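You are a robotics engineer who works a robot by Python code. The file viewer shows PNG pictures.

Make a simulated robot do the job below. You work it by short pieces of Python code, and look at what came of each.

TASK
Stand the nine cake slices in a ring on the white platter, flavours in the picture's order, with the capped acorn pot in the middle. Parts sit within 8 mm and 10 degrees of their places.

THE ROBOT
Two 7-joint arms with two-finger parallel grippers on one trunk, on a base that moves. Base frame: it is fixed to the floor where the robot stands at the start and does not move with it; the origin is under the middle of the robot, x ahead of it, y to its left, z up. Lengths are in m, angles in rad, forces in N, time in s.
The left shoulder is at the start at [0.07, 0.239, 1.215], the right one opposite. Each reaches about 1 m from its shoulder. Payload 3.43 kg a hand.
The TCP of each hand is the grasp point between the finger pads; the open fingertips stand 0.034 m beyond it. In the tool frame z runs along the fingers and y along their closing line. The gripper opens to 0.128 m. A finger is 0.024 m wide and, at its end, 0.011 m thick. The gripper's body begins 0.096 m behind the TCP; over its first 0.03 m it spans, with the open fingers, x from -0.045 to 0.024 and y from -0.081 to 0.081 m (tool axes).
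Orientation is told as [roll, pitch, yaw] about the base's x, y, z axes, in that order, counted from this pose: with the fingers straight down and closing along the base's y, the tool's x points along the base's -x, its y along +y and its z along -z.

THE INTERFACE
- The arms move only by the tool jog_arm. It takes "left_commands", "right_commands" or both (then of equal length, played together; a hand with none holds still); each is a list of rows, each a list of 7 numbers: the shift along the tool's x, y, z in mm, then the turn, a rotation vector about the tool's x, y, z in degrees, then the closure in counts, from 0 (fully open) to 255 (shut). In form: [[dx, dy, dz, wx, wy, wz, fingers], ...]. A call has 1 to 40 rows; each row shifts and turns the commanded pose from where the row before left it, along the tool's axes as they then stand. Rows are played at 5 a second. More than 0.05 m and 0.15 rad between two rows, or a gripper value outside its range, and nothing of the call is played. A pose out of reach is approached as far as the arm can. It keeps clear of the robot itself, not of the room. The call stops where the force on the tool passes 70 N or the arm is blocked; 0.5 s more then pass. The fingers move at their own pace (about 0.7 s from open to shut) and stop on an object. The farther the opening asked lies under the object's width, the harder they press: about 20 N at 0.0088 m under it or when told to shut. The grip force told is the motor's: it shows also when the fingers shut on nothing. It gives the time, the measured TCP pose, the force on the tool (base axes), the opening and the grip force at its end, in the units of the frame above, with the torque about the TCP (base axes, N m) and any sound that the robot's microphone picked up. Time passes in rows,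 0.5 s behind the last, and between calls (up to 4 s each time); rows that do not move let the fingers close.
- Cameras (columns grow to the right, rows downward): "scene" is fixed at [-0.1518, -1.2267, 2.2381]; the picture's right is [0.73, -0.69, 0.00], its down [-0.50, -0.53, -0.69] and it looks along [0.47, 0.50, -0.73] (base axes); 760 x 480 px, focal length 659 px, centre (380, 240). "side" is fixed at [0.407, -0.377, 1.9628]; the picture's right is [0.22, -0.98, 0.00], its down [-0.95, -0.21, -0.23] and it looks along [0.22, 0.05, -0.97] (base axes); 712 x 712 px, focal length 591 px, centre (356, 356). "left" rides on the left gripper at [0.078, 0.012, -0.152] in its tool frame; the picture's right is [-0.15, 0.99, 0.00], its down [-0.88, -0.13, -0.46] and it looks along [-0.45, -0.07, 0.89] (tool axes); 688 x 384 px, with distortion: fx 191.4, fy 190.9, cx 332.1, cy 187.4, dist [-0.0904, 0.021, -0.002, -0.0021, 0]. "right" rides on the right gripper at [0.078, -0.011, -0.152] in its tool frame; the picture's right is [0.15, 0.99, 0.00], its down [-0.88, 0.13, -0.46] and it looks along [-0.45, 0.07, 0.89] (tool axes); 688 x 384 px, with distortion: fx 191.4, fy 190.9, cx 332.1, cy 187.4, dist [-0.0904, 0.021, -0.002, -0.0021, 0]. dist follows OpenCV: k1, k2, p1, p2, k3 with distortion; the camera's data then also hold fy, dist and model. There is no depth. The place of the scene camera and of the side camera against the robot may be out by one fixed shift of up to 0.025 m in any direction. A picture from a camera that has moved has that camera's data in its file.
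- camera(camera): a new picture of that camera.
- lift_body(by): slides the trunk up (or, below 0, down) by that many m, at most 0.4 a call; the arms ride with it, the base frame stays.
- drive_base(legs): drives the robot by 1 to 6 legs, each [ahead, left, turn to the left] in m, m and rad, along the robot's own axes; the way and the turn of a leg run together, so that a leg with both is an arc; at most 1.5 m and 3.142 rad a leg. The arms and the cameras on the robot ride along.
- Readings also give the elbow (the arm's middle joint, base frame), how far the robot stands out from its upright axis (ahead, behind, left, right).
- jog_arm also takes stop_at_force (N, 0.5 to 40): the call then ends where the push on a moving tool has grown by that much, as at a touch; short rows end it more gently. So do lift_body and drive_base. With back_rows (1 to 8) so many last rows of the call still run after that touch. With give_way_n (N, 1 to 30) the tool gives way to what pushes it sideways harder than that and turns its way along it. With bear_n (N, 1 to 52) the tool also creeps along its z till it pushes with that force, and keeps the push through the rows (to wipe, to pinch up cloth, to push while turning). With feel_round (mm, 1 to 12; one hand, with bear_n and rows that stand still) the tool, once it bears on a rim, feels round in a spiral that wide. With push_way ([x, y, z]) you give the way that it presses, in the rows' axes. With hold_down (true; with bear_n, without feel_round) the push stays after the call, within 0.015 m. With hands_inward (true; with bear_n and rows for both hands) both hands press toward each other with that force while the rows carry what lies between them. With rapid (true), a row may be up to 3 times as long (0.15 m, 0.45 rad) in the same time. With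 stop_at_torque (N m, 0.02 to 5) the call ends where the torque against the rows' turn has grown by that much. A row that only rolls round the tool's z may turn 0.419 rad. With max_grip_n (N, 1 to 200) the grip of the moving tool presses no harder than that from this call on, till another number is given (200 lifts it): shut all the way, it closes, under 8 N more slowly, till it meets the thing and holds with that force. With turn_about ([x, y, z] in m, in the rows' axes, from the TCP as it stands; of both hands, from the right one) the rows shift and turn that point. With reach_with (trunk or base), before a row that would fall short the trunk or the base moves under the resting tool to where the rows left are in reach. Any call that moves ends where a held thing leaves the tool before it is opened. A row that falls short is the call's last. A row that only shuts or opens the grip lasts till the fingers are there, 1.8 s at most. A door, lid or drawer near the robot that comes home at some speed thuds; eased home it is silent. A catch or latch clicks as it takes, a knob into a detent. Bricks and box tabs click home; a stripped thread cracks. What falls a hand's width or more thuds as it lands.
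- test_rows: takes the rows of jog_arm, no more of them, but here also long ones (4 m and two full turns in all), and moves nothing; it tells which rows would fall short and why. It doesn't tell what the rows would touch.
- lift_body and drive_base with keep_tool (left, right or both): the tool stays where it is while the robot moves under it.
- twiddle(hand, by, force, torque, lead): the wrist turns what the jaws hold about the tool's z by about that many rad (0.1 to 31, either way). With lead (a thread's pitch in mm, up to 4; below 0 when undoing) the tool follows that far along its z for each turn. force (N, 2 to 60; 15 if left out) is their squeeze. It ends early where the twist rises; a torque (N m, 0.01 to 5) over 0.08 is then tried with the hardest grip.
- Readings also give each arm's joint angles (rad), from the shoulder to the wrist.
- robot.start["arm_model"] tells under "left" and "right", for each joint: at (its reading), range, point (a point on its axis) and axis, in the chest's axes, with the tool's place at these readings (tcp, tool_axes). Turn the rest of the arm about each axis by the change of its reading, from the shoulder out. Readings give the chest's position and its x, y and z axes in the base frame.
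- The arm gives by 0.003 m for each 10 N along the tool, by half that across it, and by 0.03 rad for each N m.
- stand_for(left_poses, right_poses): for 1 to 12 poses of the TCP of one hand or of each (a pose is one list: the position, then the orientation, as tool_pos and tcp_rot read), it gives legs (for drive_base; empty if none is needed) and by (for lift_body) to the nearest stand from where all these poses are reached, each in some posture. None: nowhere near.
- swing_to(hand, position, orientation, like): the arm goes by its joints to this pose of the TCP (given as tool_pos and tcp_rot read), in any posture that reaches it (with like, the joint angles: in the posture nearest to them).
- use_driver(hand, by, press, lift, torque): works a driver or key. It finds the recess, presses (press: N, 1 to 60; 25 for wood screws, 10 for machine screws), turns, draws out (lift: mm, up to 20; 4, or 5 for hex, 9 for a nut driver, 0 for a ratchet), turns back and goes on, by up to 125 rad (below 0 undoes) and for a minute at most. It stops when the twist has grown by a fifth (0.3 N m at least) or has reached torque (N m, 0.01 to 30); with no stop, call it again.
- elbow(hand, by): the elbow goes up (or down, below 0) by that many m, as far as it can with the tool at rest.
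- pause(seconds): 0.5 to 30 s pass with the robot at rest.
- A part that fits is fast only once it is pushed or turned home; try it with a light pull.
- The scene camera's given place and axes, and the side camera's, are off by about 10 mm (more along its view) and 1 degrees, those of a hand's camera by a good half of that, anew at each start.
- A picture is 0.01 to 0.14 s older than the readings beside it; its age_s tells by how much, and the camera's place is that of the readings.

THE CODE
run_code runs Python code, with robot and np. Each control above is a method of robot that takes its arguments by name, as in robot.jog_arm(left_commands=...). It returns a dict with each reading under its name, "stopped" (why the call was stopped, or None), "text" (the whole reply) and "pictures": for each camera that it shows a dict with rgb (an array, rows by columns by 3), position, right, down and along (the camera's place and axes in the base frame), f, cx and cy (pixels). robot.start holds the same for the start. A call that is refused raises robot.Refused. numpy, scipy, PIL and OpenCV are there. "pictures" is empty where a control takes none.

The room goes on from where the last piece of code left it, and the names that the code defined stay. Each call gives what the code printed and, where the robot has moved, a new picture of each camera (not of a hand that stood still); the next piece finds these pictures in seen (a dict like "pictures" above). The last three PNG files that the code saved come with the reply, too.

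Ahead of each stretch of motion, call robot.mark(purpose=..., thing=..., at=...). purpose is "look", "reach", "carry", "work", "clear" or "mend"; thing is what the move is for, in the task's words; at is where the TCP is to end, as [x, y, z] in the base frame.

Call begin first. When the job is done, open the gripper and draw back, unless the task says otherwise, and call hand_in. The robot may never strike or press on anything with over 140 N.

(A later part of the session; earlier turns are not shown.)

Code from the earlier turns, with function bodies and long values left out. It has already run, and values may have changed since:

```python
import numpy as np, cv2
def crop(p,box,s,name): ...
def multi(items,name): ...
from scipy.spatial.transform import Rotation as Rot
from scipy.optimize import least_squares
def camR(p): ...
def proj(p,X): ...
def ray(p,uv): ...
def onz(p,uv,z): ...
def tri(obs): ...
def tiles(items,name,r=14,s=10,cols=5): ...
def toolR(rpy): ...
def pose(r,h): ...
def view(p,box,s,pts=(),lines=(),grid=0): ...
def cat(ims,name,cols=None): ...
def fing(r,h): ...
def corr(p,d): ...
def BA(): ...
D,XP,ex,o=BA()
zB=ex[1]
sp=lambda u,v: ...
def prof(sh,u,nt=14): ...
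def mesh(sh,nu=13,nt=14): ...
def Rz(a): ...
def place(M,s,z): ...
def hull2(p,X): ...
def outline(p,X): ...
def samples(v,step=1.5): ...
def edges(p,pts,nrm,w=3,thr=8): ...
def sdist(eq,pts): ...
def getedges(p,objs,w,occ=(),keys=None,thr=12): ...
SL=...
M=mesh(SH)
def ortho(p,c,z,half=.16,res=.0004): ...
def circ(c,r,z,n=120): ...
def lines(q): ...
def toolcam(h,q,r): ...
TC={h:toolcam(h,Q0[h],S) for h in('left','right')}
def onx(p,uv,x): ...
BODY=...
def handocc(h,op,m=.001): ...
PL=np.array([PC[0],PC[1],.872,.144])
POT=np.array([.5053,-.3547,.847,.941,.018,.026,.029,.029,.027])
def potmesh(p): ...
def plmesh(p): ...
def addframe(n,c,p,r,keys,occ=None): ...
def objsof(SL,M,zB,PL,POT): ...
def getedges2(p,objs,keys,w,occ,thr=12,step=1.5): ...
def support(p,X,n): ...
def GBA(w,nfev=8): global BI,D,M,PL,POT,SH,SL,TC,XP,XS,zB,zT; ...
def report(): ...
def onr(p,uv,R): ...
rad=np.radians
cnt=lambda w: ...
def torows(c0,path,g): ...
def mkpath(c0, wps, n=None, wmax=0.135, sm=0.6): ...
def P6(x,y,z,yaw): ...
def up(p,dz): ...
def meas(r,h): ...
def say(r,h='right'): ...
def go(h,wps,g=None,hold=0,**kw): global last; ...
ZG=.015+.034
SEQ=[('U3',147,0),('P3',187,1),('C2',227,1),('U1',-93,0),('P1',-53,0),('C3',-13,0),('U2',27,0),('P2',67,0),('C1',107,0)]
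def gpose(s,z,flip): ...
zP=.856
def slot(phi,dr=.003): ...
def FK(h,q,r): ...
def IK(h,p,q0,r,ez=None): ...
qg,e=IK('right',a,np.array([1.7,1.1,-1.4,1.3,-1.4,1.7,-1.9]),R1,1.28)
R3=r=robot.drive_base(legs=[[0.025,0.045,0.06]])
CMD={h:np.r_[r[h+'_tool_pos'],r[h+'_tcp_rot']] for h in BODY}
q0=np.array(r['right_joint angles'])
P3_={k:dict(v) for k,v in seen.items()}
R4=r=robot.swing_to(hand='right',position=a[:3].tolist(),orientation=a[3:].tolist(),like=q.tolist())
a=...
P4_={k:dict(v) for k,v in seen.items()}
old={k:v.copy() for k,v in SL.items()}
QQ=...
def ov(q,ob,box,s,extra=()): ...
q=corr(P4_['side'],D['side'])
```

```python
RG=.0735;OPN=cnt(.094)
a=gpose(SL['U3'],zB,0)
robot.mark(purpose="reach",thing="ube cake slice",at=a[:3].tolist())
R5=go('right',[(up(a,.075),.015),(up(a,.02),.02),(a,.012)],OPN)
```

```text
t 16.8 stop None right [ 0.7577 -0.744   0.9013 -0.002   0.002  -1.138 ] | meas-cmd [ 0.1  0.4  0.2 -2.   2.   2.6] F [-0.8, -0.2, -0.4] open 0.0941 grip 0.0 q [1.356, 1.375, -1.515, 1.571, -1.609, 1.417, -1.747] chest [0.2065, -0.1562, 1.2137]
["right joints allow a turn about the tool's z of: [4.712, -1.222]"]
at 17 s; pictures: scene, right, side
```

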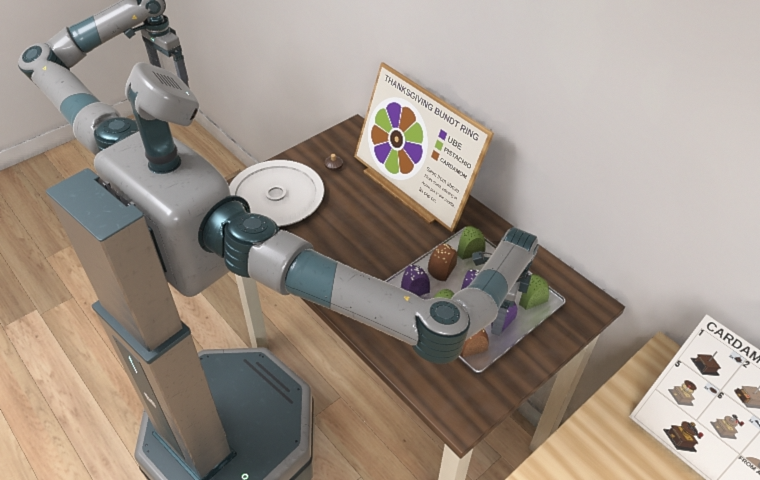

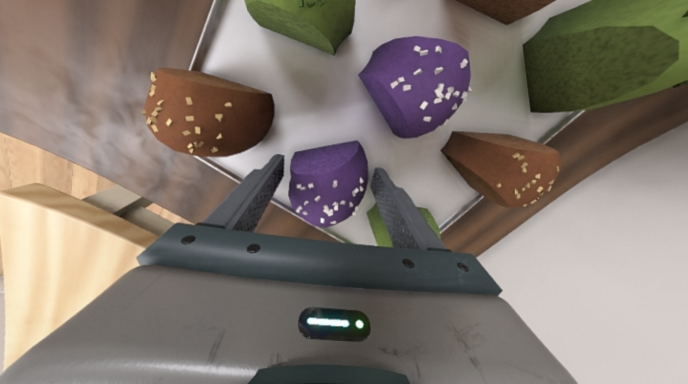

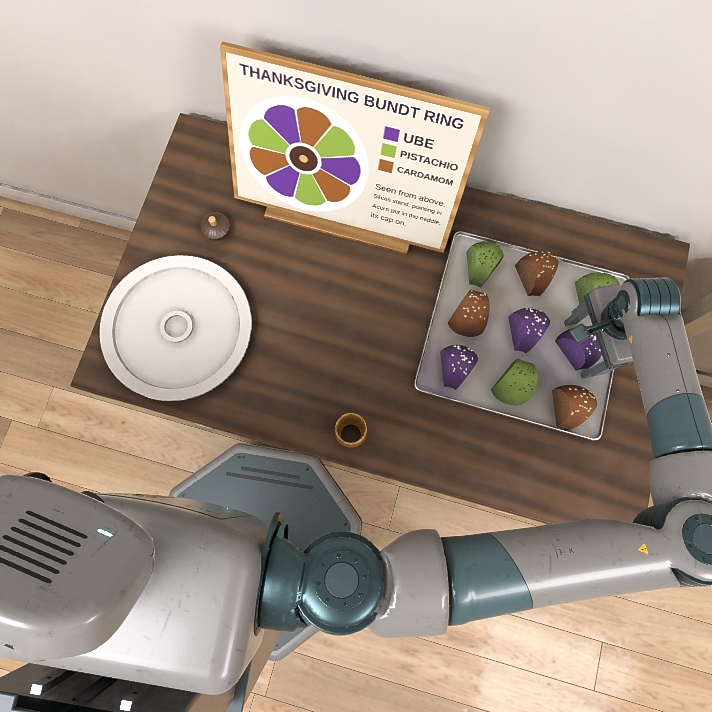

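```python
P5_={k:dict(v) for k,v in seen.items()};addframe('right5','right',P5_['right'],R5,list(SL))
old={k:v.copy() for k,v in SL.items()}
for w in(4,2,1.5):QQ,o=GBA(w)
report();print({k:np.round((gpose(SL[k],0,0)-gpose(old[k],0,0))[[0,1,5]]*1000,1) for k in SL})
ov(QQ['right5'],objsof(SL,M,zB,PL,POT),(130,0,688,260),2.8,[proj(QQ['right5'],l) for l in fing(R5,'right')]).save('a.png')
view(P5_['right'],(250,120,420,240),8).save('b.png')
```

```text
D {'side': array([ 0.0004,  0.0148, -0.0006,  0.0028,  0.0074, -0.0019]), 'scene': array([-0.0121,  0.0071, -0.008 , -0.0183,  0.0192,  0.0054]), 'left': array([-0.005 , -0.0075, -0.0029,  0.004 , -0.0067,  0.0009]), 'right': array([ 0.0033,  0.0019, -0.0023,  0.0038, -0.0016,  0.0047])} 
FD {'left': array([ 0.0012, -0.0004, -0.    , -0.0001, -0.0013, -0.0008]), 'right': array([ 0.0008, -0.0001, -0.0002,  0.001 ,  0.0009, -0.0005]), 'left1': array([-0.0002,  0.0004, -0.0003, -0.001 , -0.0012, -0.0003]), 'right1': array([-0.0004,  0.    , -0.0003,  0.0014, -0.0001, -0.    ]), 'left2': array([-0.    , -0.0001,  0.0002,  0.0005,  0.0021,  0.0004]), 'left3': array([-0.0002, -0.    , -0.0001,  0.0004,  0.0007,  0.0007]), 'right3': array([ 0.0008,  0.001 , -0.0008, -0.0004,  0.0003,  0.0016]), 'right4': array([ 0.001 , -0.0002,  0.0003, -0.0003, -0.0004, -0.0002]), 'right5': array([-0.0001, -0.0008,  0.0007, -0.0005,  0.    ,  0.0002])} 
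zB,zT 0.8525978683752756 0.848767283969796 PL [0.6311 0.0184 0.8668 0.1455] 
POT [ 0.5034 -0.3551  0.8488  0.9436  0.0208  0.0252  0.0287  0.0284  0.0239] 
SH [0.0358 0.1035 0.1139 0.0774 0.0842 0.3457 0.8669 0.6704 1.0759 0.9432 0.4752 2.5081] {'side': np.float64(-0.06099946806872492), 'scene': np.float64(0.024737273372671214), 'left': np.float64(0.000323646757887158), 'right': np.float64(0.00632973405948911)}
{'capTop': array([0.8507, 0.0029, 0.8898]), 'ringC': array([0.631 , 0.0184, 0.8639]), 'potTop': array([ 0.5036, -0.3549,  0.9435])}
{'P1': array([ 0.8109, -0.529 , -0.08  ]), 'C1': array([ 0.8154, -0.6547,  0.195 ]), 'P2': array([ 0.7971, -0.7592,  0.0033]), 'C2': array([ 0.851 , -0.5331,  3.0804]), 'U2': array([ 0.6969, -0.6401, -0.0068]), 'U3': array([ 0.6908, -0.7749,  0.427 ]), 'U1': array([ 0.5965, -0.5187, -0.0415]), 'P3': array([ 0.7367, -0.6434,  3.0154]), 'C3': array([ 0.5681, -0.7367, -0.0942])}
{'P1': array([-0.4,  0.2,  8.5]), 'C1': array([-0.5,  0.1,  3.5]), 'P2': array([-0.2,  0.3,  5.5]), 'C2': array([ 0.3, -0.1, -3. ]), 'U2': array([-0.1,  0.2,  0.8]), 'U3': array([ 0. , -0.1, -3.2]), 'U1': array([-0.2,  0.1,  8. ]), 'P3': array([0.3, 0. , 6.1]), 'C3': array([-0.1,  0.2, 12.8])}
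at 17 s; pictures: a.png, b.png
```

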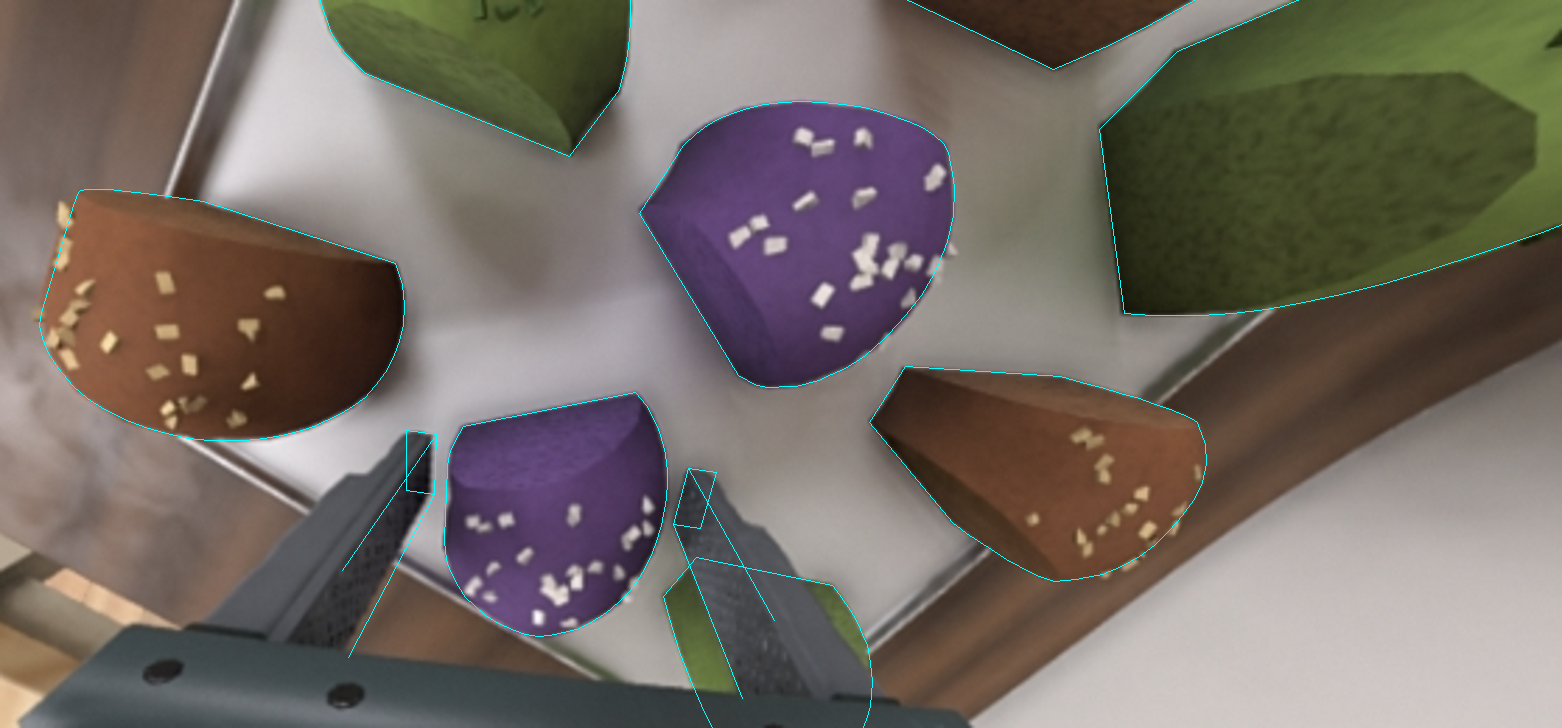

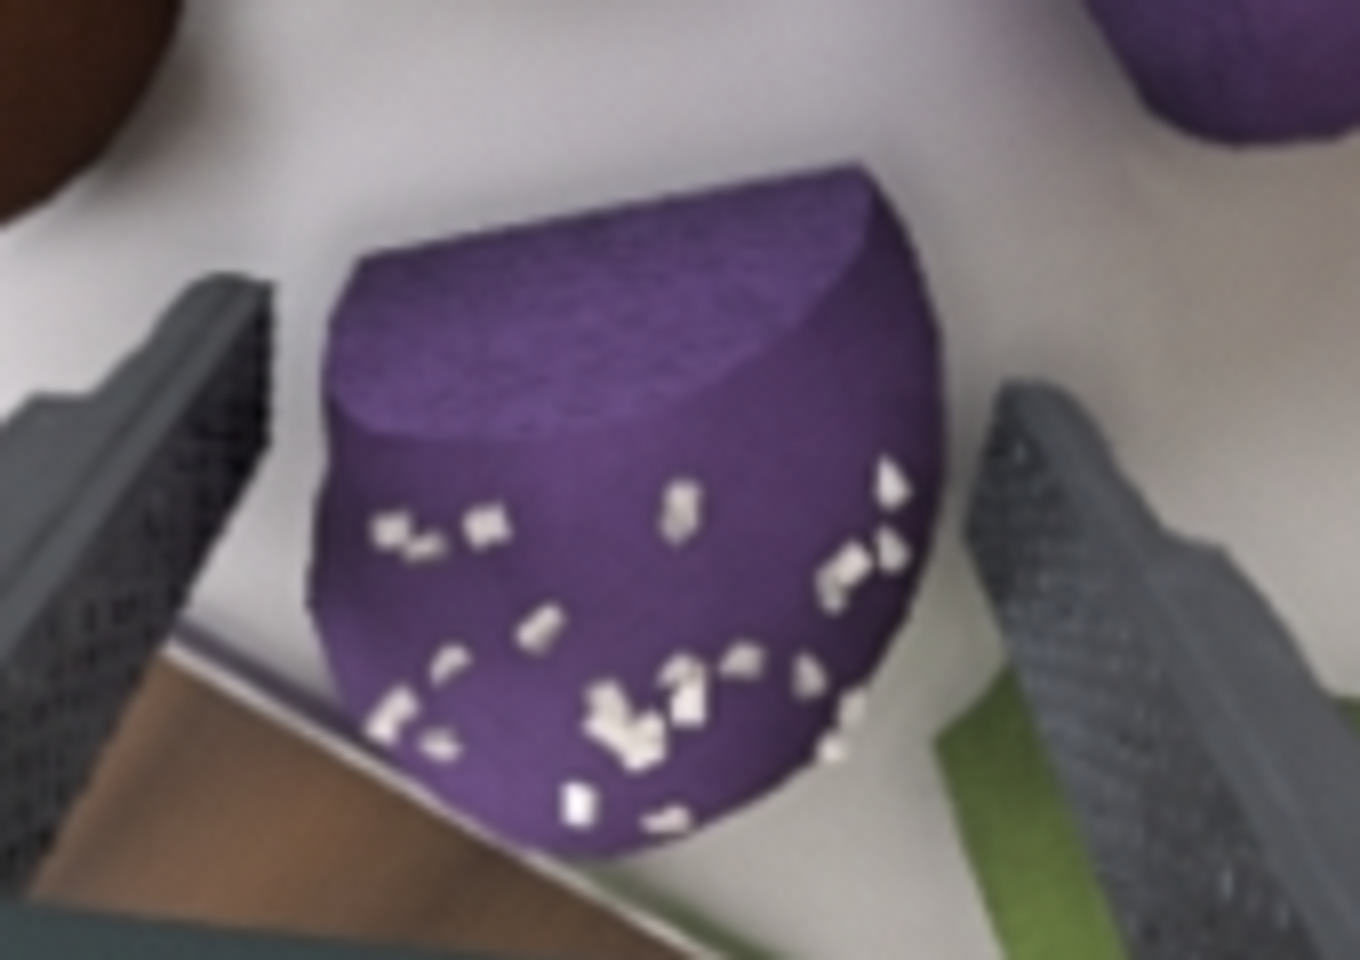

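```python
R6=go('right',[],255,hold=1,max_grip_n=10)
def snap(c):return dict(robot.camera(camera=c)['pictures'][c])
# slice pose in the tool frame: nominal frame plus small shift/turn about the grip point (slice axes)
RN=np.array([[0,1,0],[1,0,0],[0,0,-1.]])
def inhandX(d,flip):
    Fm=Rz(np.pi*flip);g=np.array([RG,0,.015])
    X=(M-g)@Rot.from_rotvec(d[3:]).as_matrix().T+g+d[:3]-[RG,0,ZG]
    return X@(Fm@RN).T
def inhand(p,op,flip,name='a.png',extra={}):
    q=dict(TC['right']);q['rgb']=p['rgb'];d=np.zeros(6)
    for w in(4,2.5,1.5):
        e,n=getedges2(q,{'s':inhandX(d,flip),**extra},['s'],w,[a+[0,0,w] for a in handocc('right',op,0)],step=1)['s']
        f=lambda d:np.r_[(e*n).sum(1)-(proj(q,inhandX(d,flip))@n.T).max(0),d[:3]/.004,d[3:5]/.03,d[5]/.1]
        d=least_squares(f,d,loss='soft_l1',f_scale=.4,x_scale=[.001]*3+[.02]*3).x
    view(q,(250,120,420,240),5,e,[outline(q,inhandX(d,flip))]).save(name)
    print('in hand mm',np.round(d[:3]*1000,1),'deg',np.round(np.degrees(d[3:]),1));return d
d0=inhand(P5_['right'],.094,0,'b.png');d=inhand(snap('right'),R6['right_opening'],0)
```

```text
t 17.7 stop None right [ 0.7577 -0.7436  0.9012 -0.004   0.     -1.138 ] | meas-cmd [ 0.1  0.8  0.1 -4.   0.   2.6] F [-0.8, 0.3, -0.2] open 0.0795 grip 9.4 q [1.356, 1.375, -1.515, 1.573, -1.613, 1.417, -1.744] chest [0.2065, -0.1561, 1.2137]
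["right joints allow a turn about the tool's z of: [4.712, -1.222]"]
in hand mm [ 1.3 -1.3  0.5] deg [ 1.6 -0.5 -0.2]
in hand mm [ 0.7 -1.5  1.3] deg [ 0.5 -0.3  0.2]
at 18 s; pictures: scene, right, side, b.png, a.png
```

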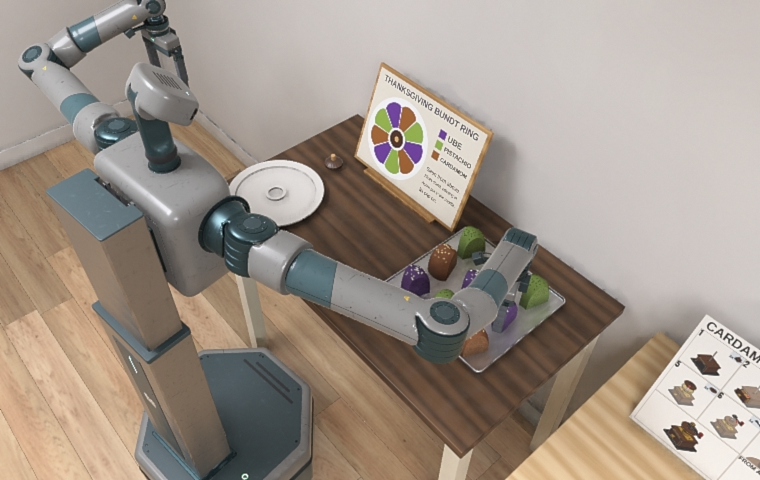

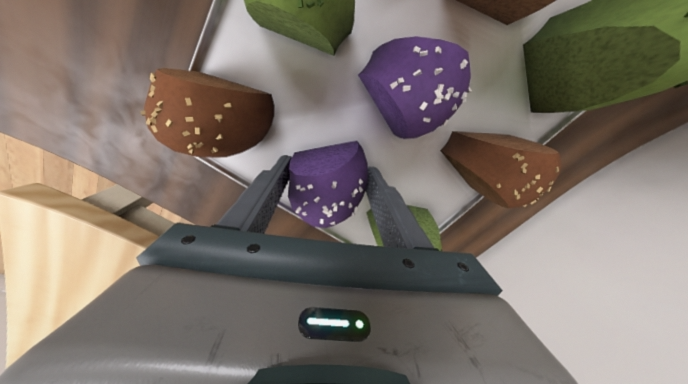

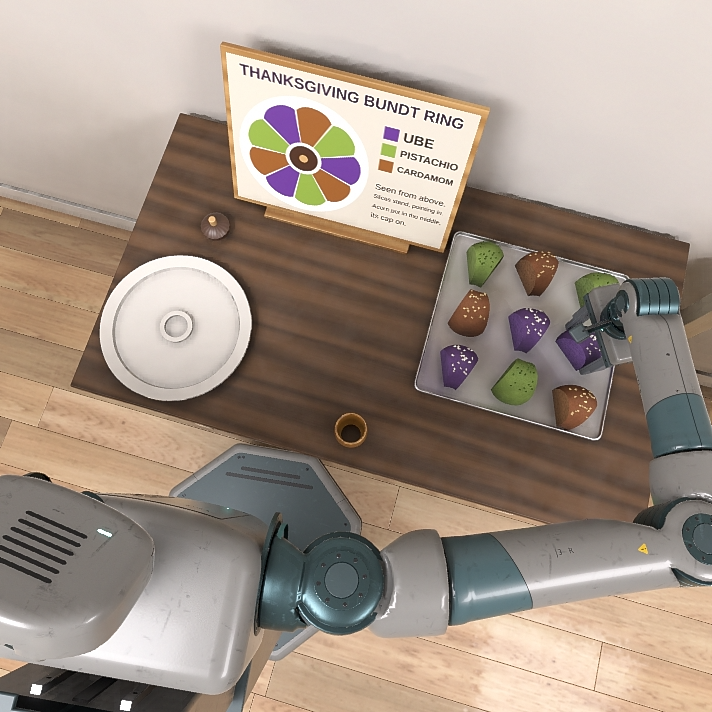

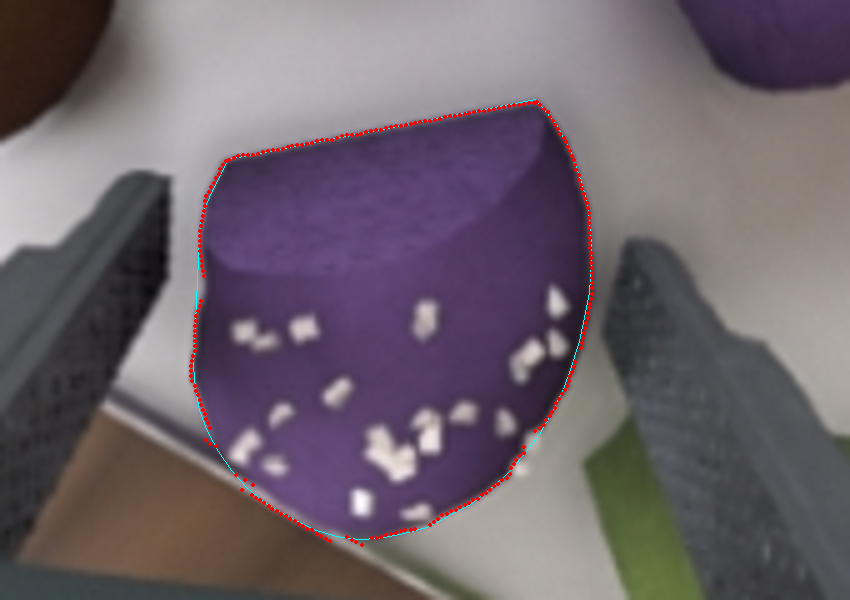

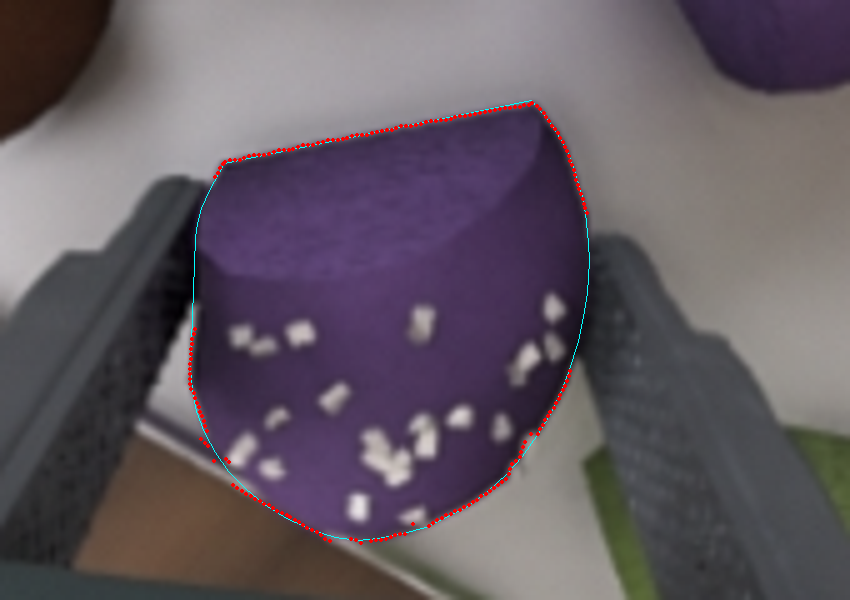

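```python
a=CMD['right'].copy();b=gpose(slot(147),zP,0)
robot.mark(purpose="carry",thing="ube cake slice",at=b[:3].tolist())
mid=up(a+(b-a)*.55,.115)
R7=go('right',[(up(a,.02),.015),(up(a,.112),.03),(mid,.045),(up(b,.05),.04),(up(b,.025),.015)])
p7=snap('right');d=inhand(p7,R7['right_opening'],0)
```

```text
t 24.4 stop None right [ 0.5668  0.0599  0.9308 -0.001  -0.001   0.989 ] | meas-cmd [-0.2 -0.2  0.8 -1.  -1.  -5.8] F [-0.1, 0.1, -1.8] open 0.0795 grip 9.2 q [1.471, -0.183, -1.614, 1.817, -1.677, 1.569, -2.068] chest [0.2082, -0.1516, 1.2131]
["right joints allow a turn about the tool's z of: [5.061, -0.873]"]
in hand mm [ 0.7 -1.3  1.3] deg [-0.2  0.4 -0.1]
at 24 s; pictures: scene, right, side, a.png
```

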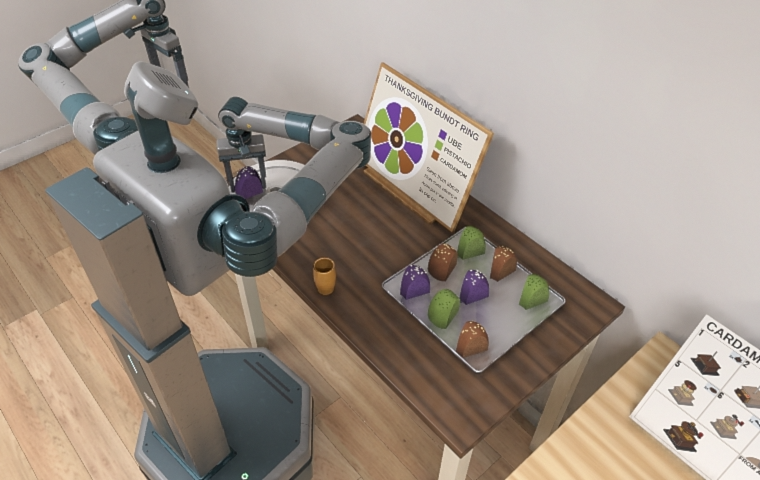

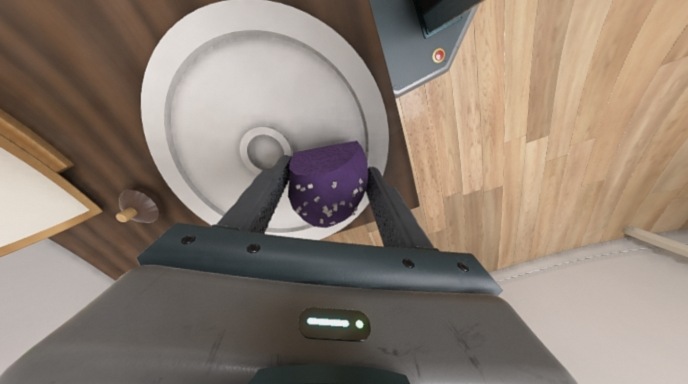

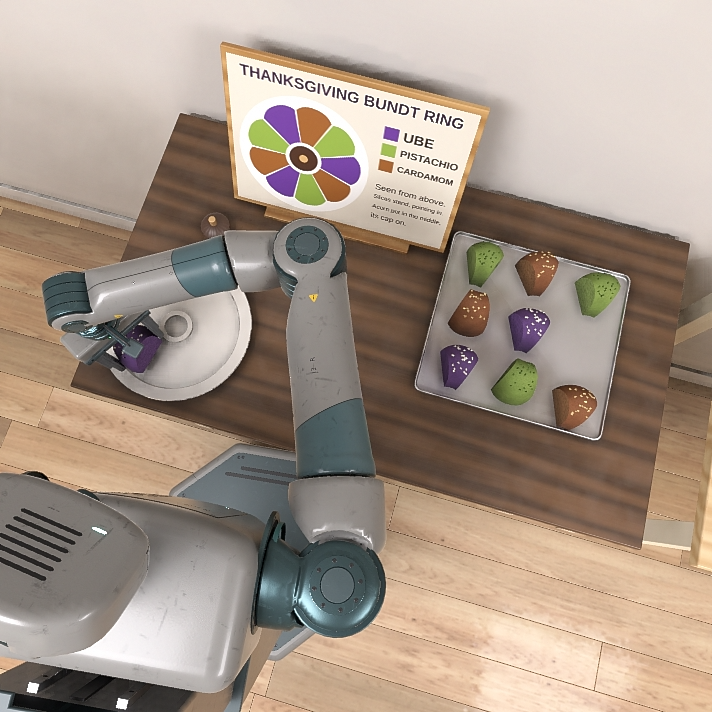

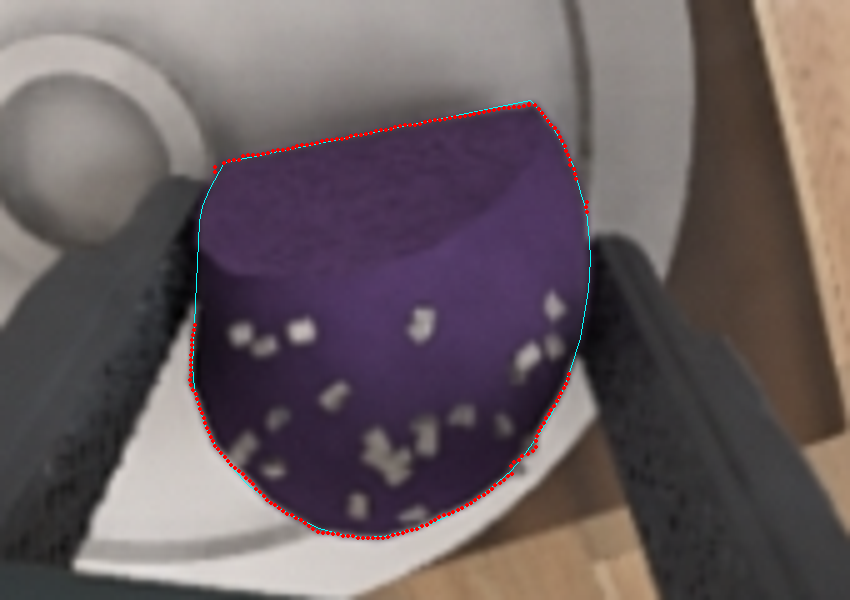

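```python
addframe('right7','right',p7,R7,['pl'],[hull2(TC['right'],inhandX(d,0))[1]])
ps=dict(seen['scene']);addframe('scene7','scene',ps,R7,['pot'])
for w in(3,1.5):QQ,o=GBA(w)
report()
PC=PL[:2];q=QQ['right7']
view(q,(110,0,410,250),5,lines=[proj(q,circ(PC,a_,z_)) for a_,z_ in((PL[3],PL[2]),(.1215,.864),(.031,.864),(.022,.864))]+[proj(q,circ(XP['capTop'],.007,XP['capTop'][2]))]).save('b.png')
d=inhand(p7,R7['right_opening'],0)
```

```text
D {'side': array([ 0.0003,  0.0148, -0.0008,  0.003 ,  0.0074, -0.0016]), 'scene': array([-0.0114,  0.0088, -0.0074, -0.0173,  0.0188,  0.0056]), 'left': array([-0.005 , -0.0075, -0.0032,  0.0037, -0.0066,  0.001 ]), 'right': array([ 0.0033,  0.0018, -0.0023,  0.0039, -0.0012,  0.0052])} 
FD {'left': array([ 0.0012, -0.0004, -0.    , -0.0001, -0.001 , -0.0007]), 'right': array([ 0.001 ,  0.    , -0.0003,  0.0007,  0.0006, -0.0005]), 'left1': array([-0.0002,  0.0004, -0.0004, -0.001 , -0.0009, -0.0002]), 'right1': array([-0.0004,  0.0002, -0.0005,  0.0013, -0.0003, -0.0002]), 'left2': array([-0.    , -0.    ,  0.0002,  0.0004,  0.0018,  0.0003]), 'left3': array([-0.0003,  0.0001, -0.0002,  0.0004,  0.0005,  0.0005]), 'right3': array([ 0.0008,  0.0012, -0.001 , -0.0003,  0.0002,  0.0015]), 'right4': array([ 0.0009, -0.0002,  0.0002, -0.0004, -0.0007, -0.0002]), 'right5': array([-0.0002, -0.0008,  0.0005, -0.001 , -0.0001, -0.    ]), 'right7': array([ 0.0001, -0.0007,  0.0024,  0.0005,  0.0022,  0.0005])} 
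zB,zT 0.8527270816701887 0.8491184496049086 PL [0.6312 0.0185 0.8674 0.1455] 
POT [ 0.5034 -0.3548  0.8492  0.9443  0.0208  0.0253  0.0286  0.0286  0.0235] 
SH [0.0361 0.1039 0.1142 0.0775 0.0843 0.3437 0.862  0.6887 1.0979 0.9368 0.479  2.5118] {'side': np.float64(-0.06521754116390932), 'scene': np.float64(0.013753479241071584), 'left': np.float64(-0.008834936420011137), 'right': np.float64(0.016028660388064053)}
{'capTop': array([0.8507, 0.003 , 0.8903]), 'ringC': array([0.6311, 0.0185, 0.8645]), 'potTop': array([ 0.5036, -0.3547,  0.9438])}
{'P1': array([ 0.8104, -0.5301, -0.0616]), 'C1': array([ 0.8152, -0.6548,  0.1971]), 'P2': array([ 0.7968, -0.7593,  0.0055]), 'C2': array([ 0.8513, -0.5331,  3.0784]), 'U2': array([ 0.6965, -0.6397, -0.0097]), 'U3': array([ 0.6903, -0.7749,  0.4259]), 'U1': array([ 0.5961, -0.5187, -0.0396]), 'P3': array([ 0.7369, -0.6431,  3.018 ]), 'C3': array([ 0.5677, -0.7368, -0.0902])}
in hand mm [ 0.5 -1.   1.7] deg [-0.5  0.4 -0.6]
at 24 s; pictures: b.png, a.png
```

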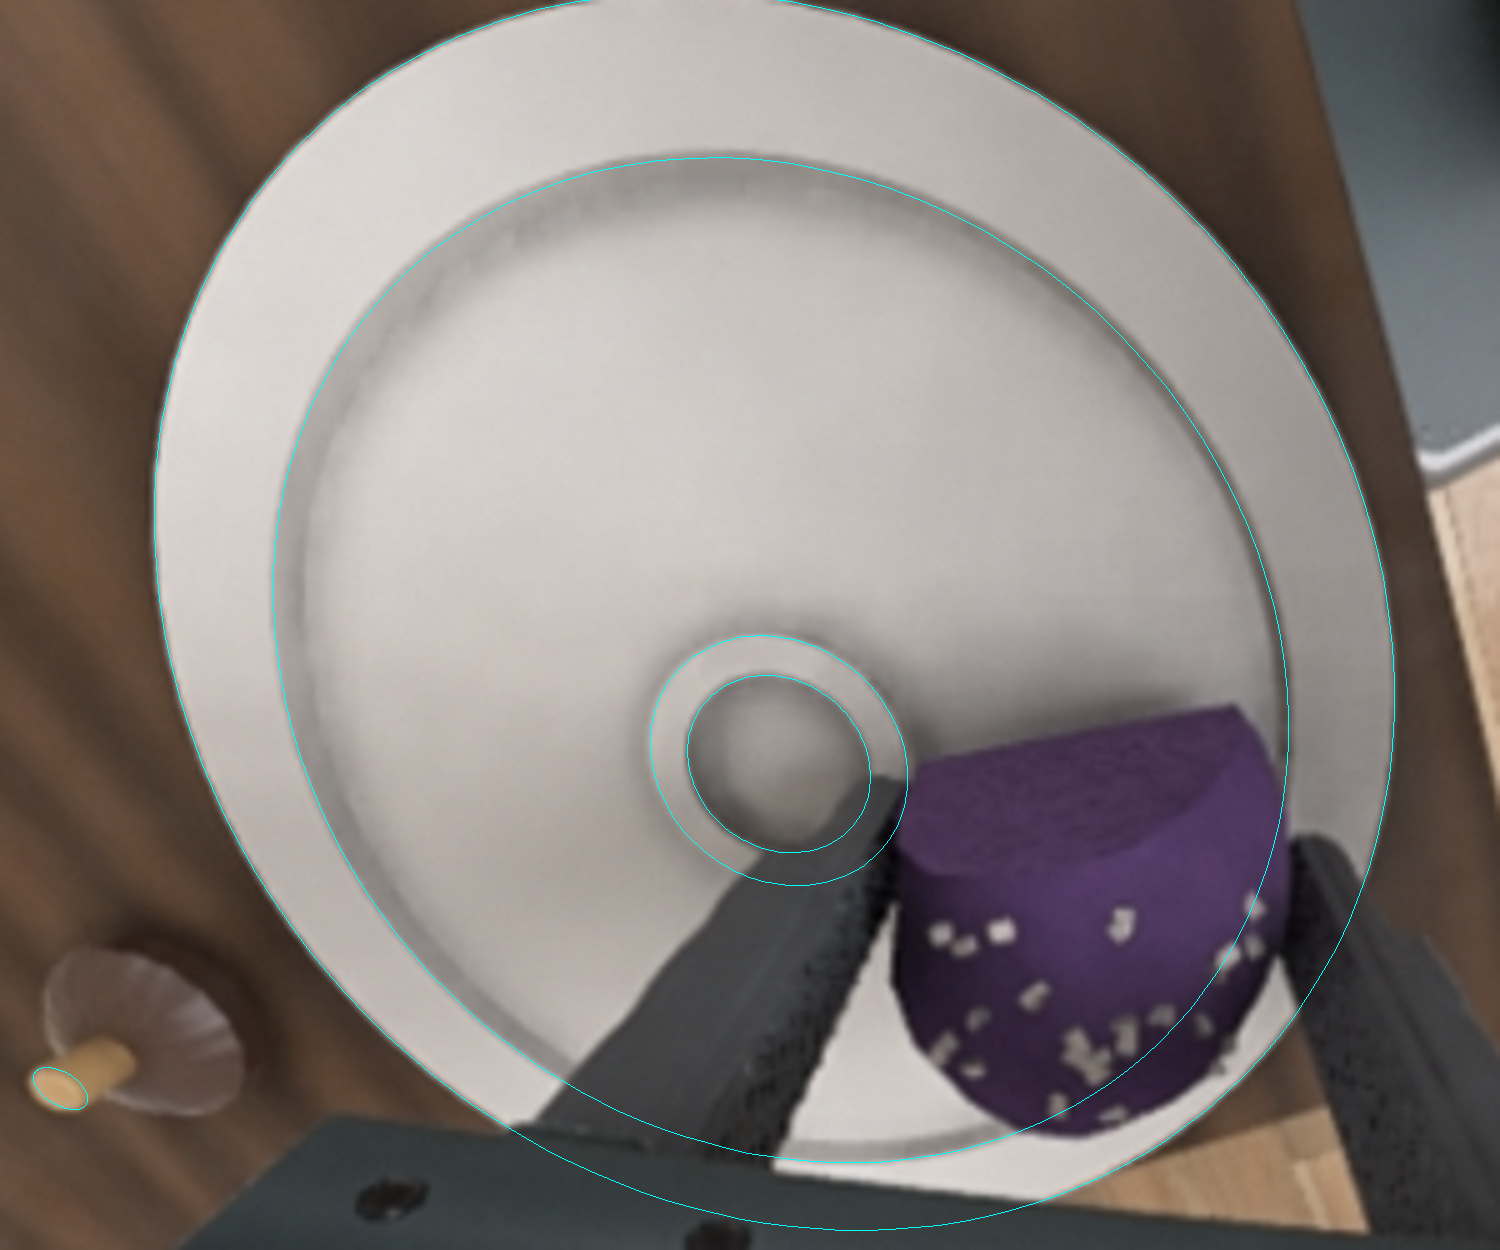

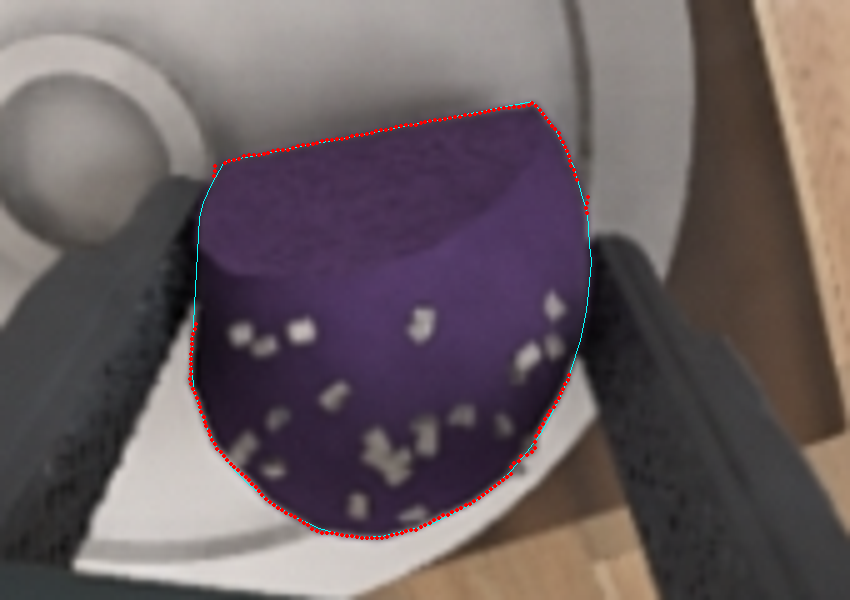

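```python
DR=.0028
def target(phi,fl,d,z=None):
    s=slot(phi,DR);p=gpose(s,zP if z is None else z,fl);p[:2]-=Rz(s[2])[:2,:2]@d[:2];return p
b=target(147,0,d)
r=go('right',[(up(b,.005),.005),(up(b,-.0015),.0015)],hold=2,stop_at_force=4)
```

```text
t 27.1 stop stopped in row 11 (right hand): the force on the tool changed by as much as was asked; the commanded pose now lies on the row's line, as far along as the tool got right [ 0.5673  0.0586  0.9063 -0.002  -0.001   0.989 ] | meas-cmd [ 0.3 -0.3  2.8 -2.  -1.  -5.8] F [-1.3, -0.4, -0.9] open 0.0795 grip 8.8 q [1.442, -0.182, -1.651, 1.808, -1.714, 1.545, -2.075] chest [0.208, -0.1517, 1.213]
["right joints allow a turn about the tool's z of: [5.236, -0.873]", "stopped in row 11 (right hand): the force on the tool changed by as much as was asked; the commanded pose now lies on the row's line, as far along as the tool got"]
at 27 s; pictures: scene, right, side
```

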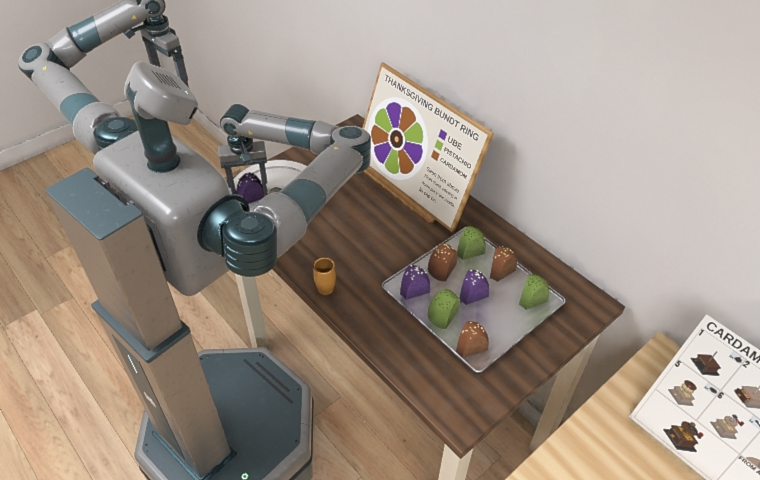

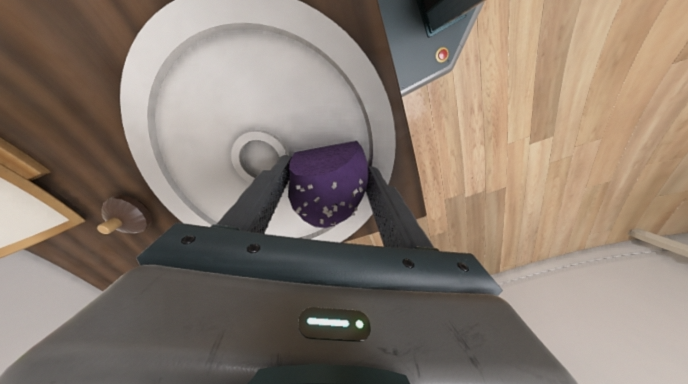

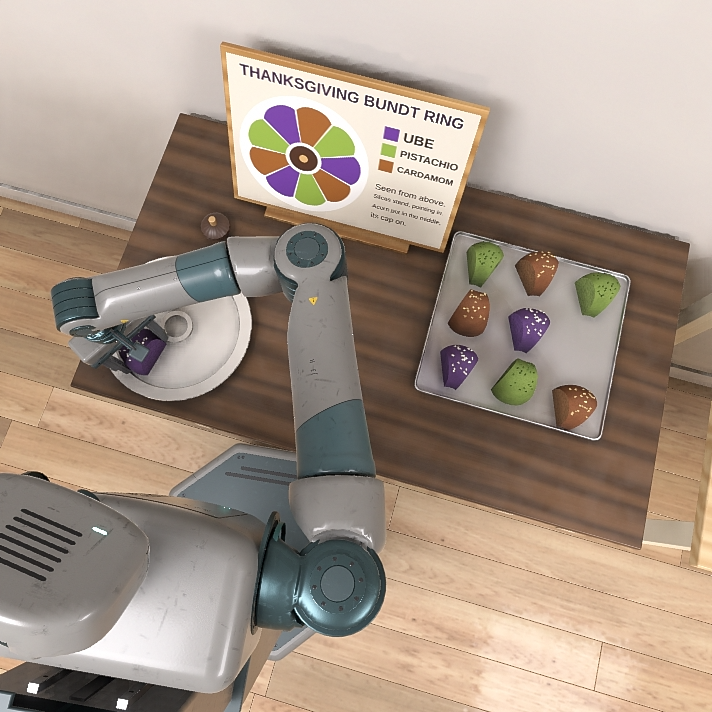

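```python
CMD['right'][2]=.9062;zP=.8577
REL=cnt(.090)
RING={'U3':slot(147,DR)};TRAY=[k for k in SL if k!='U3']
NAME={'U':'ube cake slice','P':'pistachio cake slice','C':'cardamom cake slice'}
def release(k):
    robot.mark(purpose="clear",thing=NAME[k[0]],at=up(CMD['right'],.09)[:3].tolist())
    r=go('right',[],REL,hold=1);return r,snap('right')
def tohover(k,fl):
    b=CMD['right'].copy();a=gpose(SL[k],zB,fl)
    robot.mark(purpose="reach",thing=NAME[k[0]],at=a[:3].tolist())
    r=go('right',[(up(b,.02),.015),(up(b,.10),.03),(up((a+b)/2,.115),.045),(up(a,.095),.045)]);return r,snap('right')
def localfit(views,poses,z,free,withpl=True,ws=(4,2,1.5)):
    # views: (camera name, picture, opening or None); gives the slices' poses and each view's own shift
    poses={k:v.copy() for k,v in poses.items()};fd=np.zeros((len(views),6))
    def obs(ps):
        o={k:place(M,s,z) for k,s in ps.items()}
        if withpl:o['pl']=plmesh(PL)
        return o
    p0={k:poses[k].copy() for k in free}
    for w in ws:
        ob=obs(poses);ed=[]
        for (c,p,op),f in zip(views,fd):
            q=corr(p,D[c]+f);e=getedges2(q,ob,list(ob),w if op else min(w,2),[a+[0,0,w*.7] for a in handocc(c,op)] if op else []);ed.append({k:(a,n,support(q,ob[k],n)) for k,(a,n) in e.items()})
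        def res(x):
            f=x[:fd.size].reshape(-1,6);ps=dict(poses);ps.update(zip(free,x[fd.size:].reshape(-1,3)));ob=obs(ps);r=[np.ravel(f/([.001]*3+[.002]*3))]
            for (c,p,op),fi,e in zip(views,f,ed):
                q=corr(p,D[c]+fi)
                if not op:r.append(fi*[3e3,3e3,3e3,5e3,5e3,5e3])
                if e:r.append(((np.vstack([v[0] for v in e.values()])-proj(q,np.vstack([ob[k][v[2]] for k,v in e.items()])))*np.vstack([v[1] for v in e.values()])).sum(1))
            r+=[(ps[k]-p0[k])/[.003,.003,.04] for k in free]
            return np.concatenate(r)
        x=least_squares(res,np.r_[fd.ravel(),np.ravel([poses[k] for k in free])],loss='soft_l1',f_scale=.5,x_scale='jac',max_nfev=12).x
        fd=x[:fd.size].reshape(-1,6);poses.update(zip(free,x[fd.size:].reshape(-1,3)))
    return poses,[corr(p,D[c]+f) for (c,p,op),f in zip(views,fd)],obs(poses)
PHI={k:phi for k,phi,fl in SEQ}
def ringrep(ps):
    for k,s in ps.items():
        e=Rz(rad(PHI[k]))[:2,:2].T@(gpose(s,0,0)[:2]-PL[:2]);print(k,'radial out %.1f lateral %.1f mm, turn %.1f deg'%((e[0]-RG)*1000,e[1]*1000,np.degrees(s[2])-PHI[k]))
def checkring(rr,pr):
    global RING
    RING,qs,ob=localfit([('right',pr,rr['right_opening']),('side',snap('side'),None)],RING,zP,list(RING));ringrep(RING)
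    cat([ov(qs[0],ob,(110,0,560,260),2),ov(qs[1],ob,(85,235,265,415),3.5)],'a.png')
def checktray(k,rh,ph):
    ps,qs,ob=localfit([('right',ph,rh['right_opening'])],{j:SL[j] for j in TRAY},zB,[k],False)
    q0=corr(ph,D['right']);X=place(M,ps[k],zB).mean(0);Xs=q0['position']+camR(q0)@camR(qs[0]).T@(X-qs[0]['position'])
    print(k,'refit-model',np.round((gpose(ps[k],0,0)-gpose(SL[k],0,0))[[0,1,5]]*1000,1),'view shift',np.round((Xs-X)*1000,1))
rr,pr=release('U3');rh,ph=tohover('P3',1)
checkring(rr,pr);checktray('P3',rh,ph)
```

```text
t 27.6 stop None right [0.5685 0.0582 0.9079 0.     0.001  0.999 ] | meas-cmd [ 1.5 -0.7  1.7  0.   1.   4.2] F [0.0, -0.2, 0.1] open 0.0903 grip 0.1 q [1.442, -0.18, -1.653, 1.81, -1.712, 1.545, -2.084] chest [0.2081, -0.1517, 1.2131]
["right joints allow a turn about the tool's z of: [5.236, -0.873]"]
t 34.0 stop None right [ 0.6648 -0.6333  0.9976 -0.003   0.001  -1.694 ] | meas-cmd [ 0.8  0.7  0.9 -3.   1.   0.4] F [-0.8, -0.9, -0.1] open 0.0903 grip 0.1 q [1.475, 1.503, -1.407, 2.094, -1.541, 1.632, -0.798] chest [0.2064, -0.1545, 1.2135]
["right joints allow a turn about the tool's z of: [3.665, -2.094]"]
U3 radial out 3.0 lateral -1.1 mm, turn -1.7 deg
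P3 refit-model [-0.2 -0.3 12.1] view shift [-0.2  1.4 -0.3]
at 34 s; pictures: scene, right, side, a.png
```

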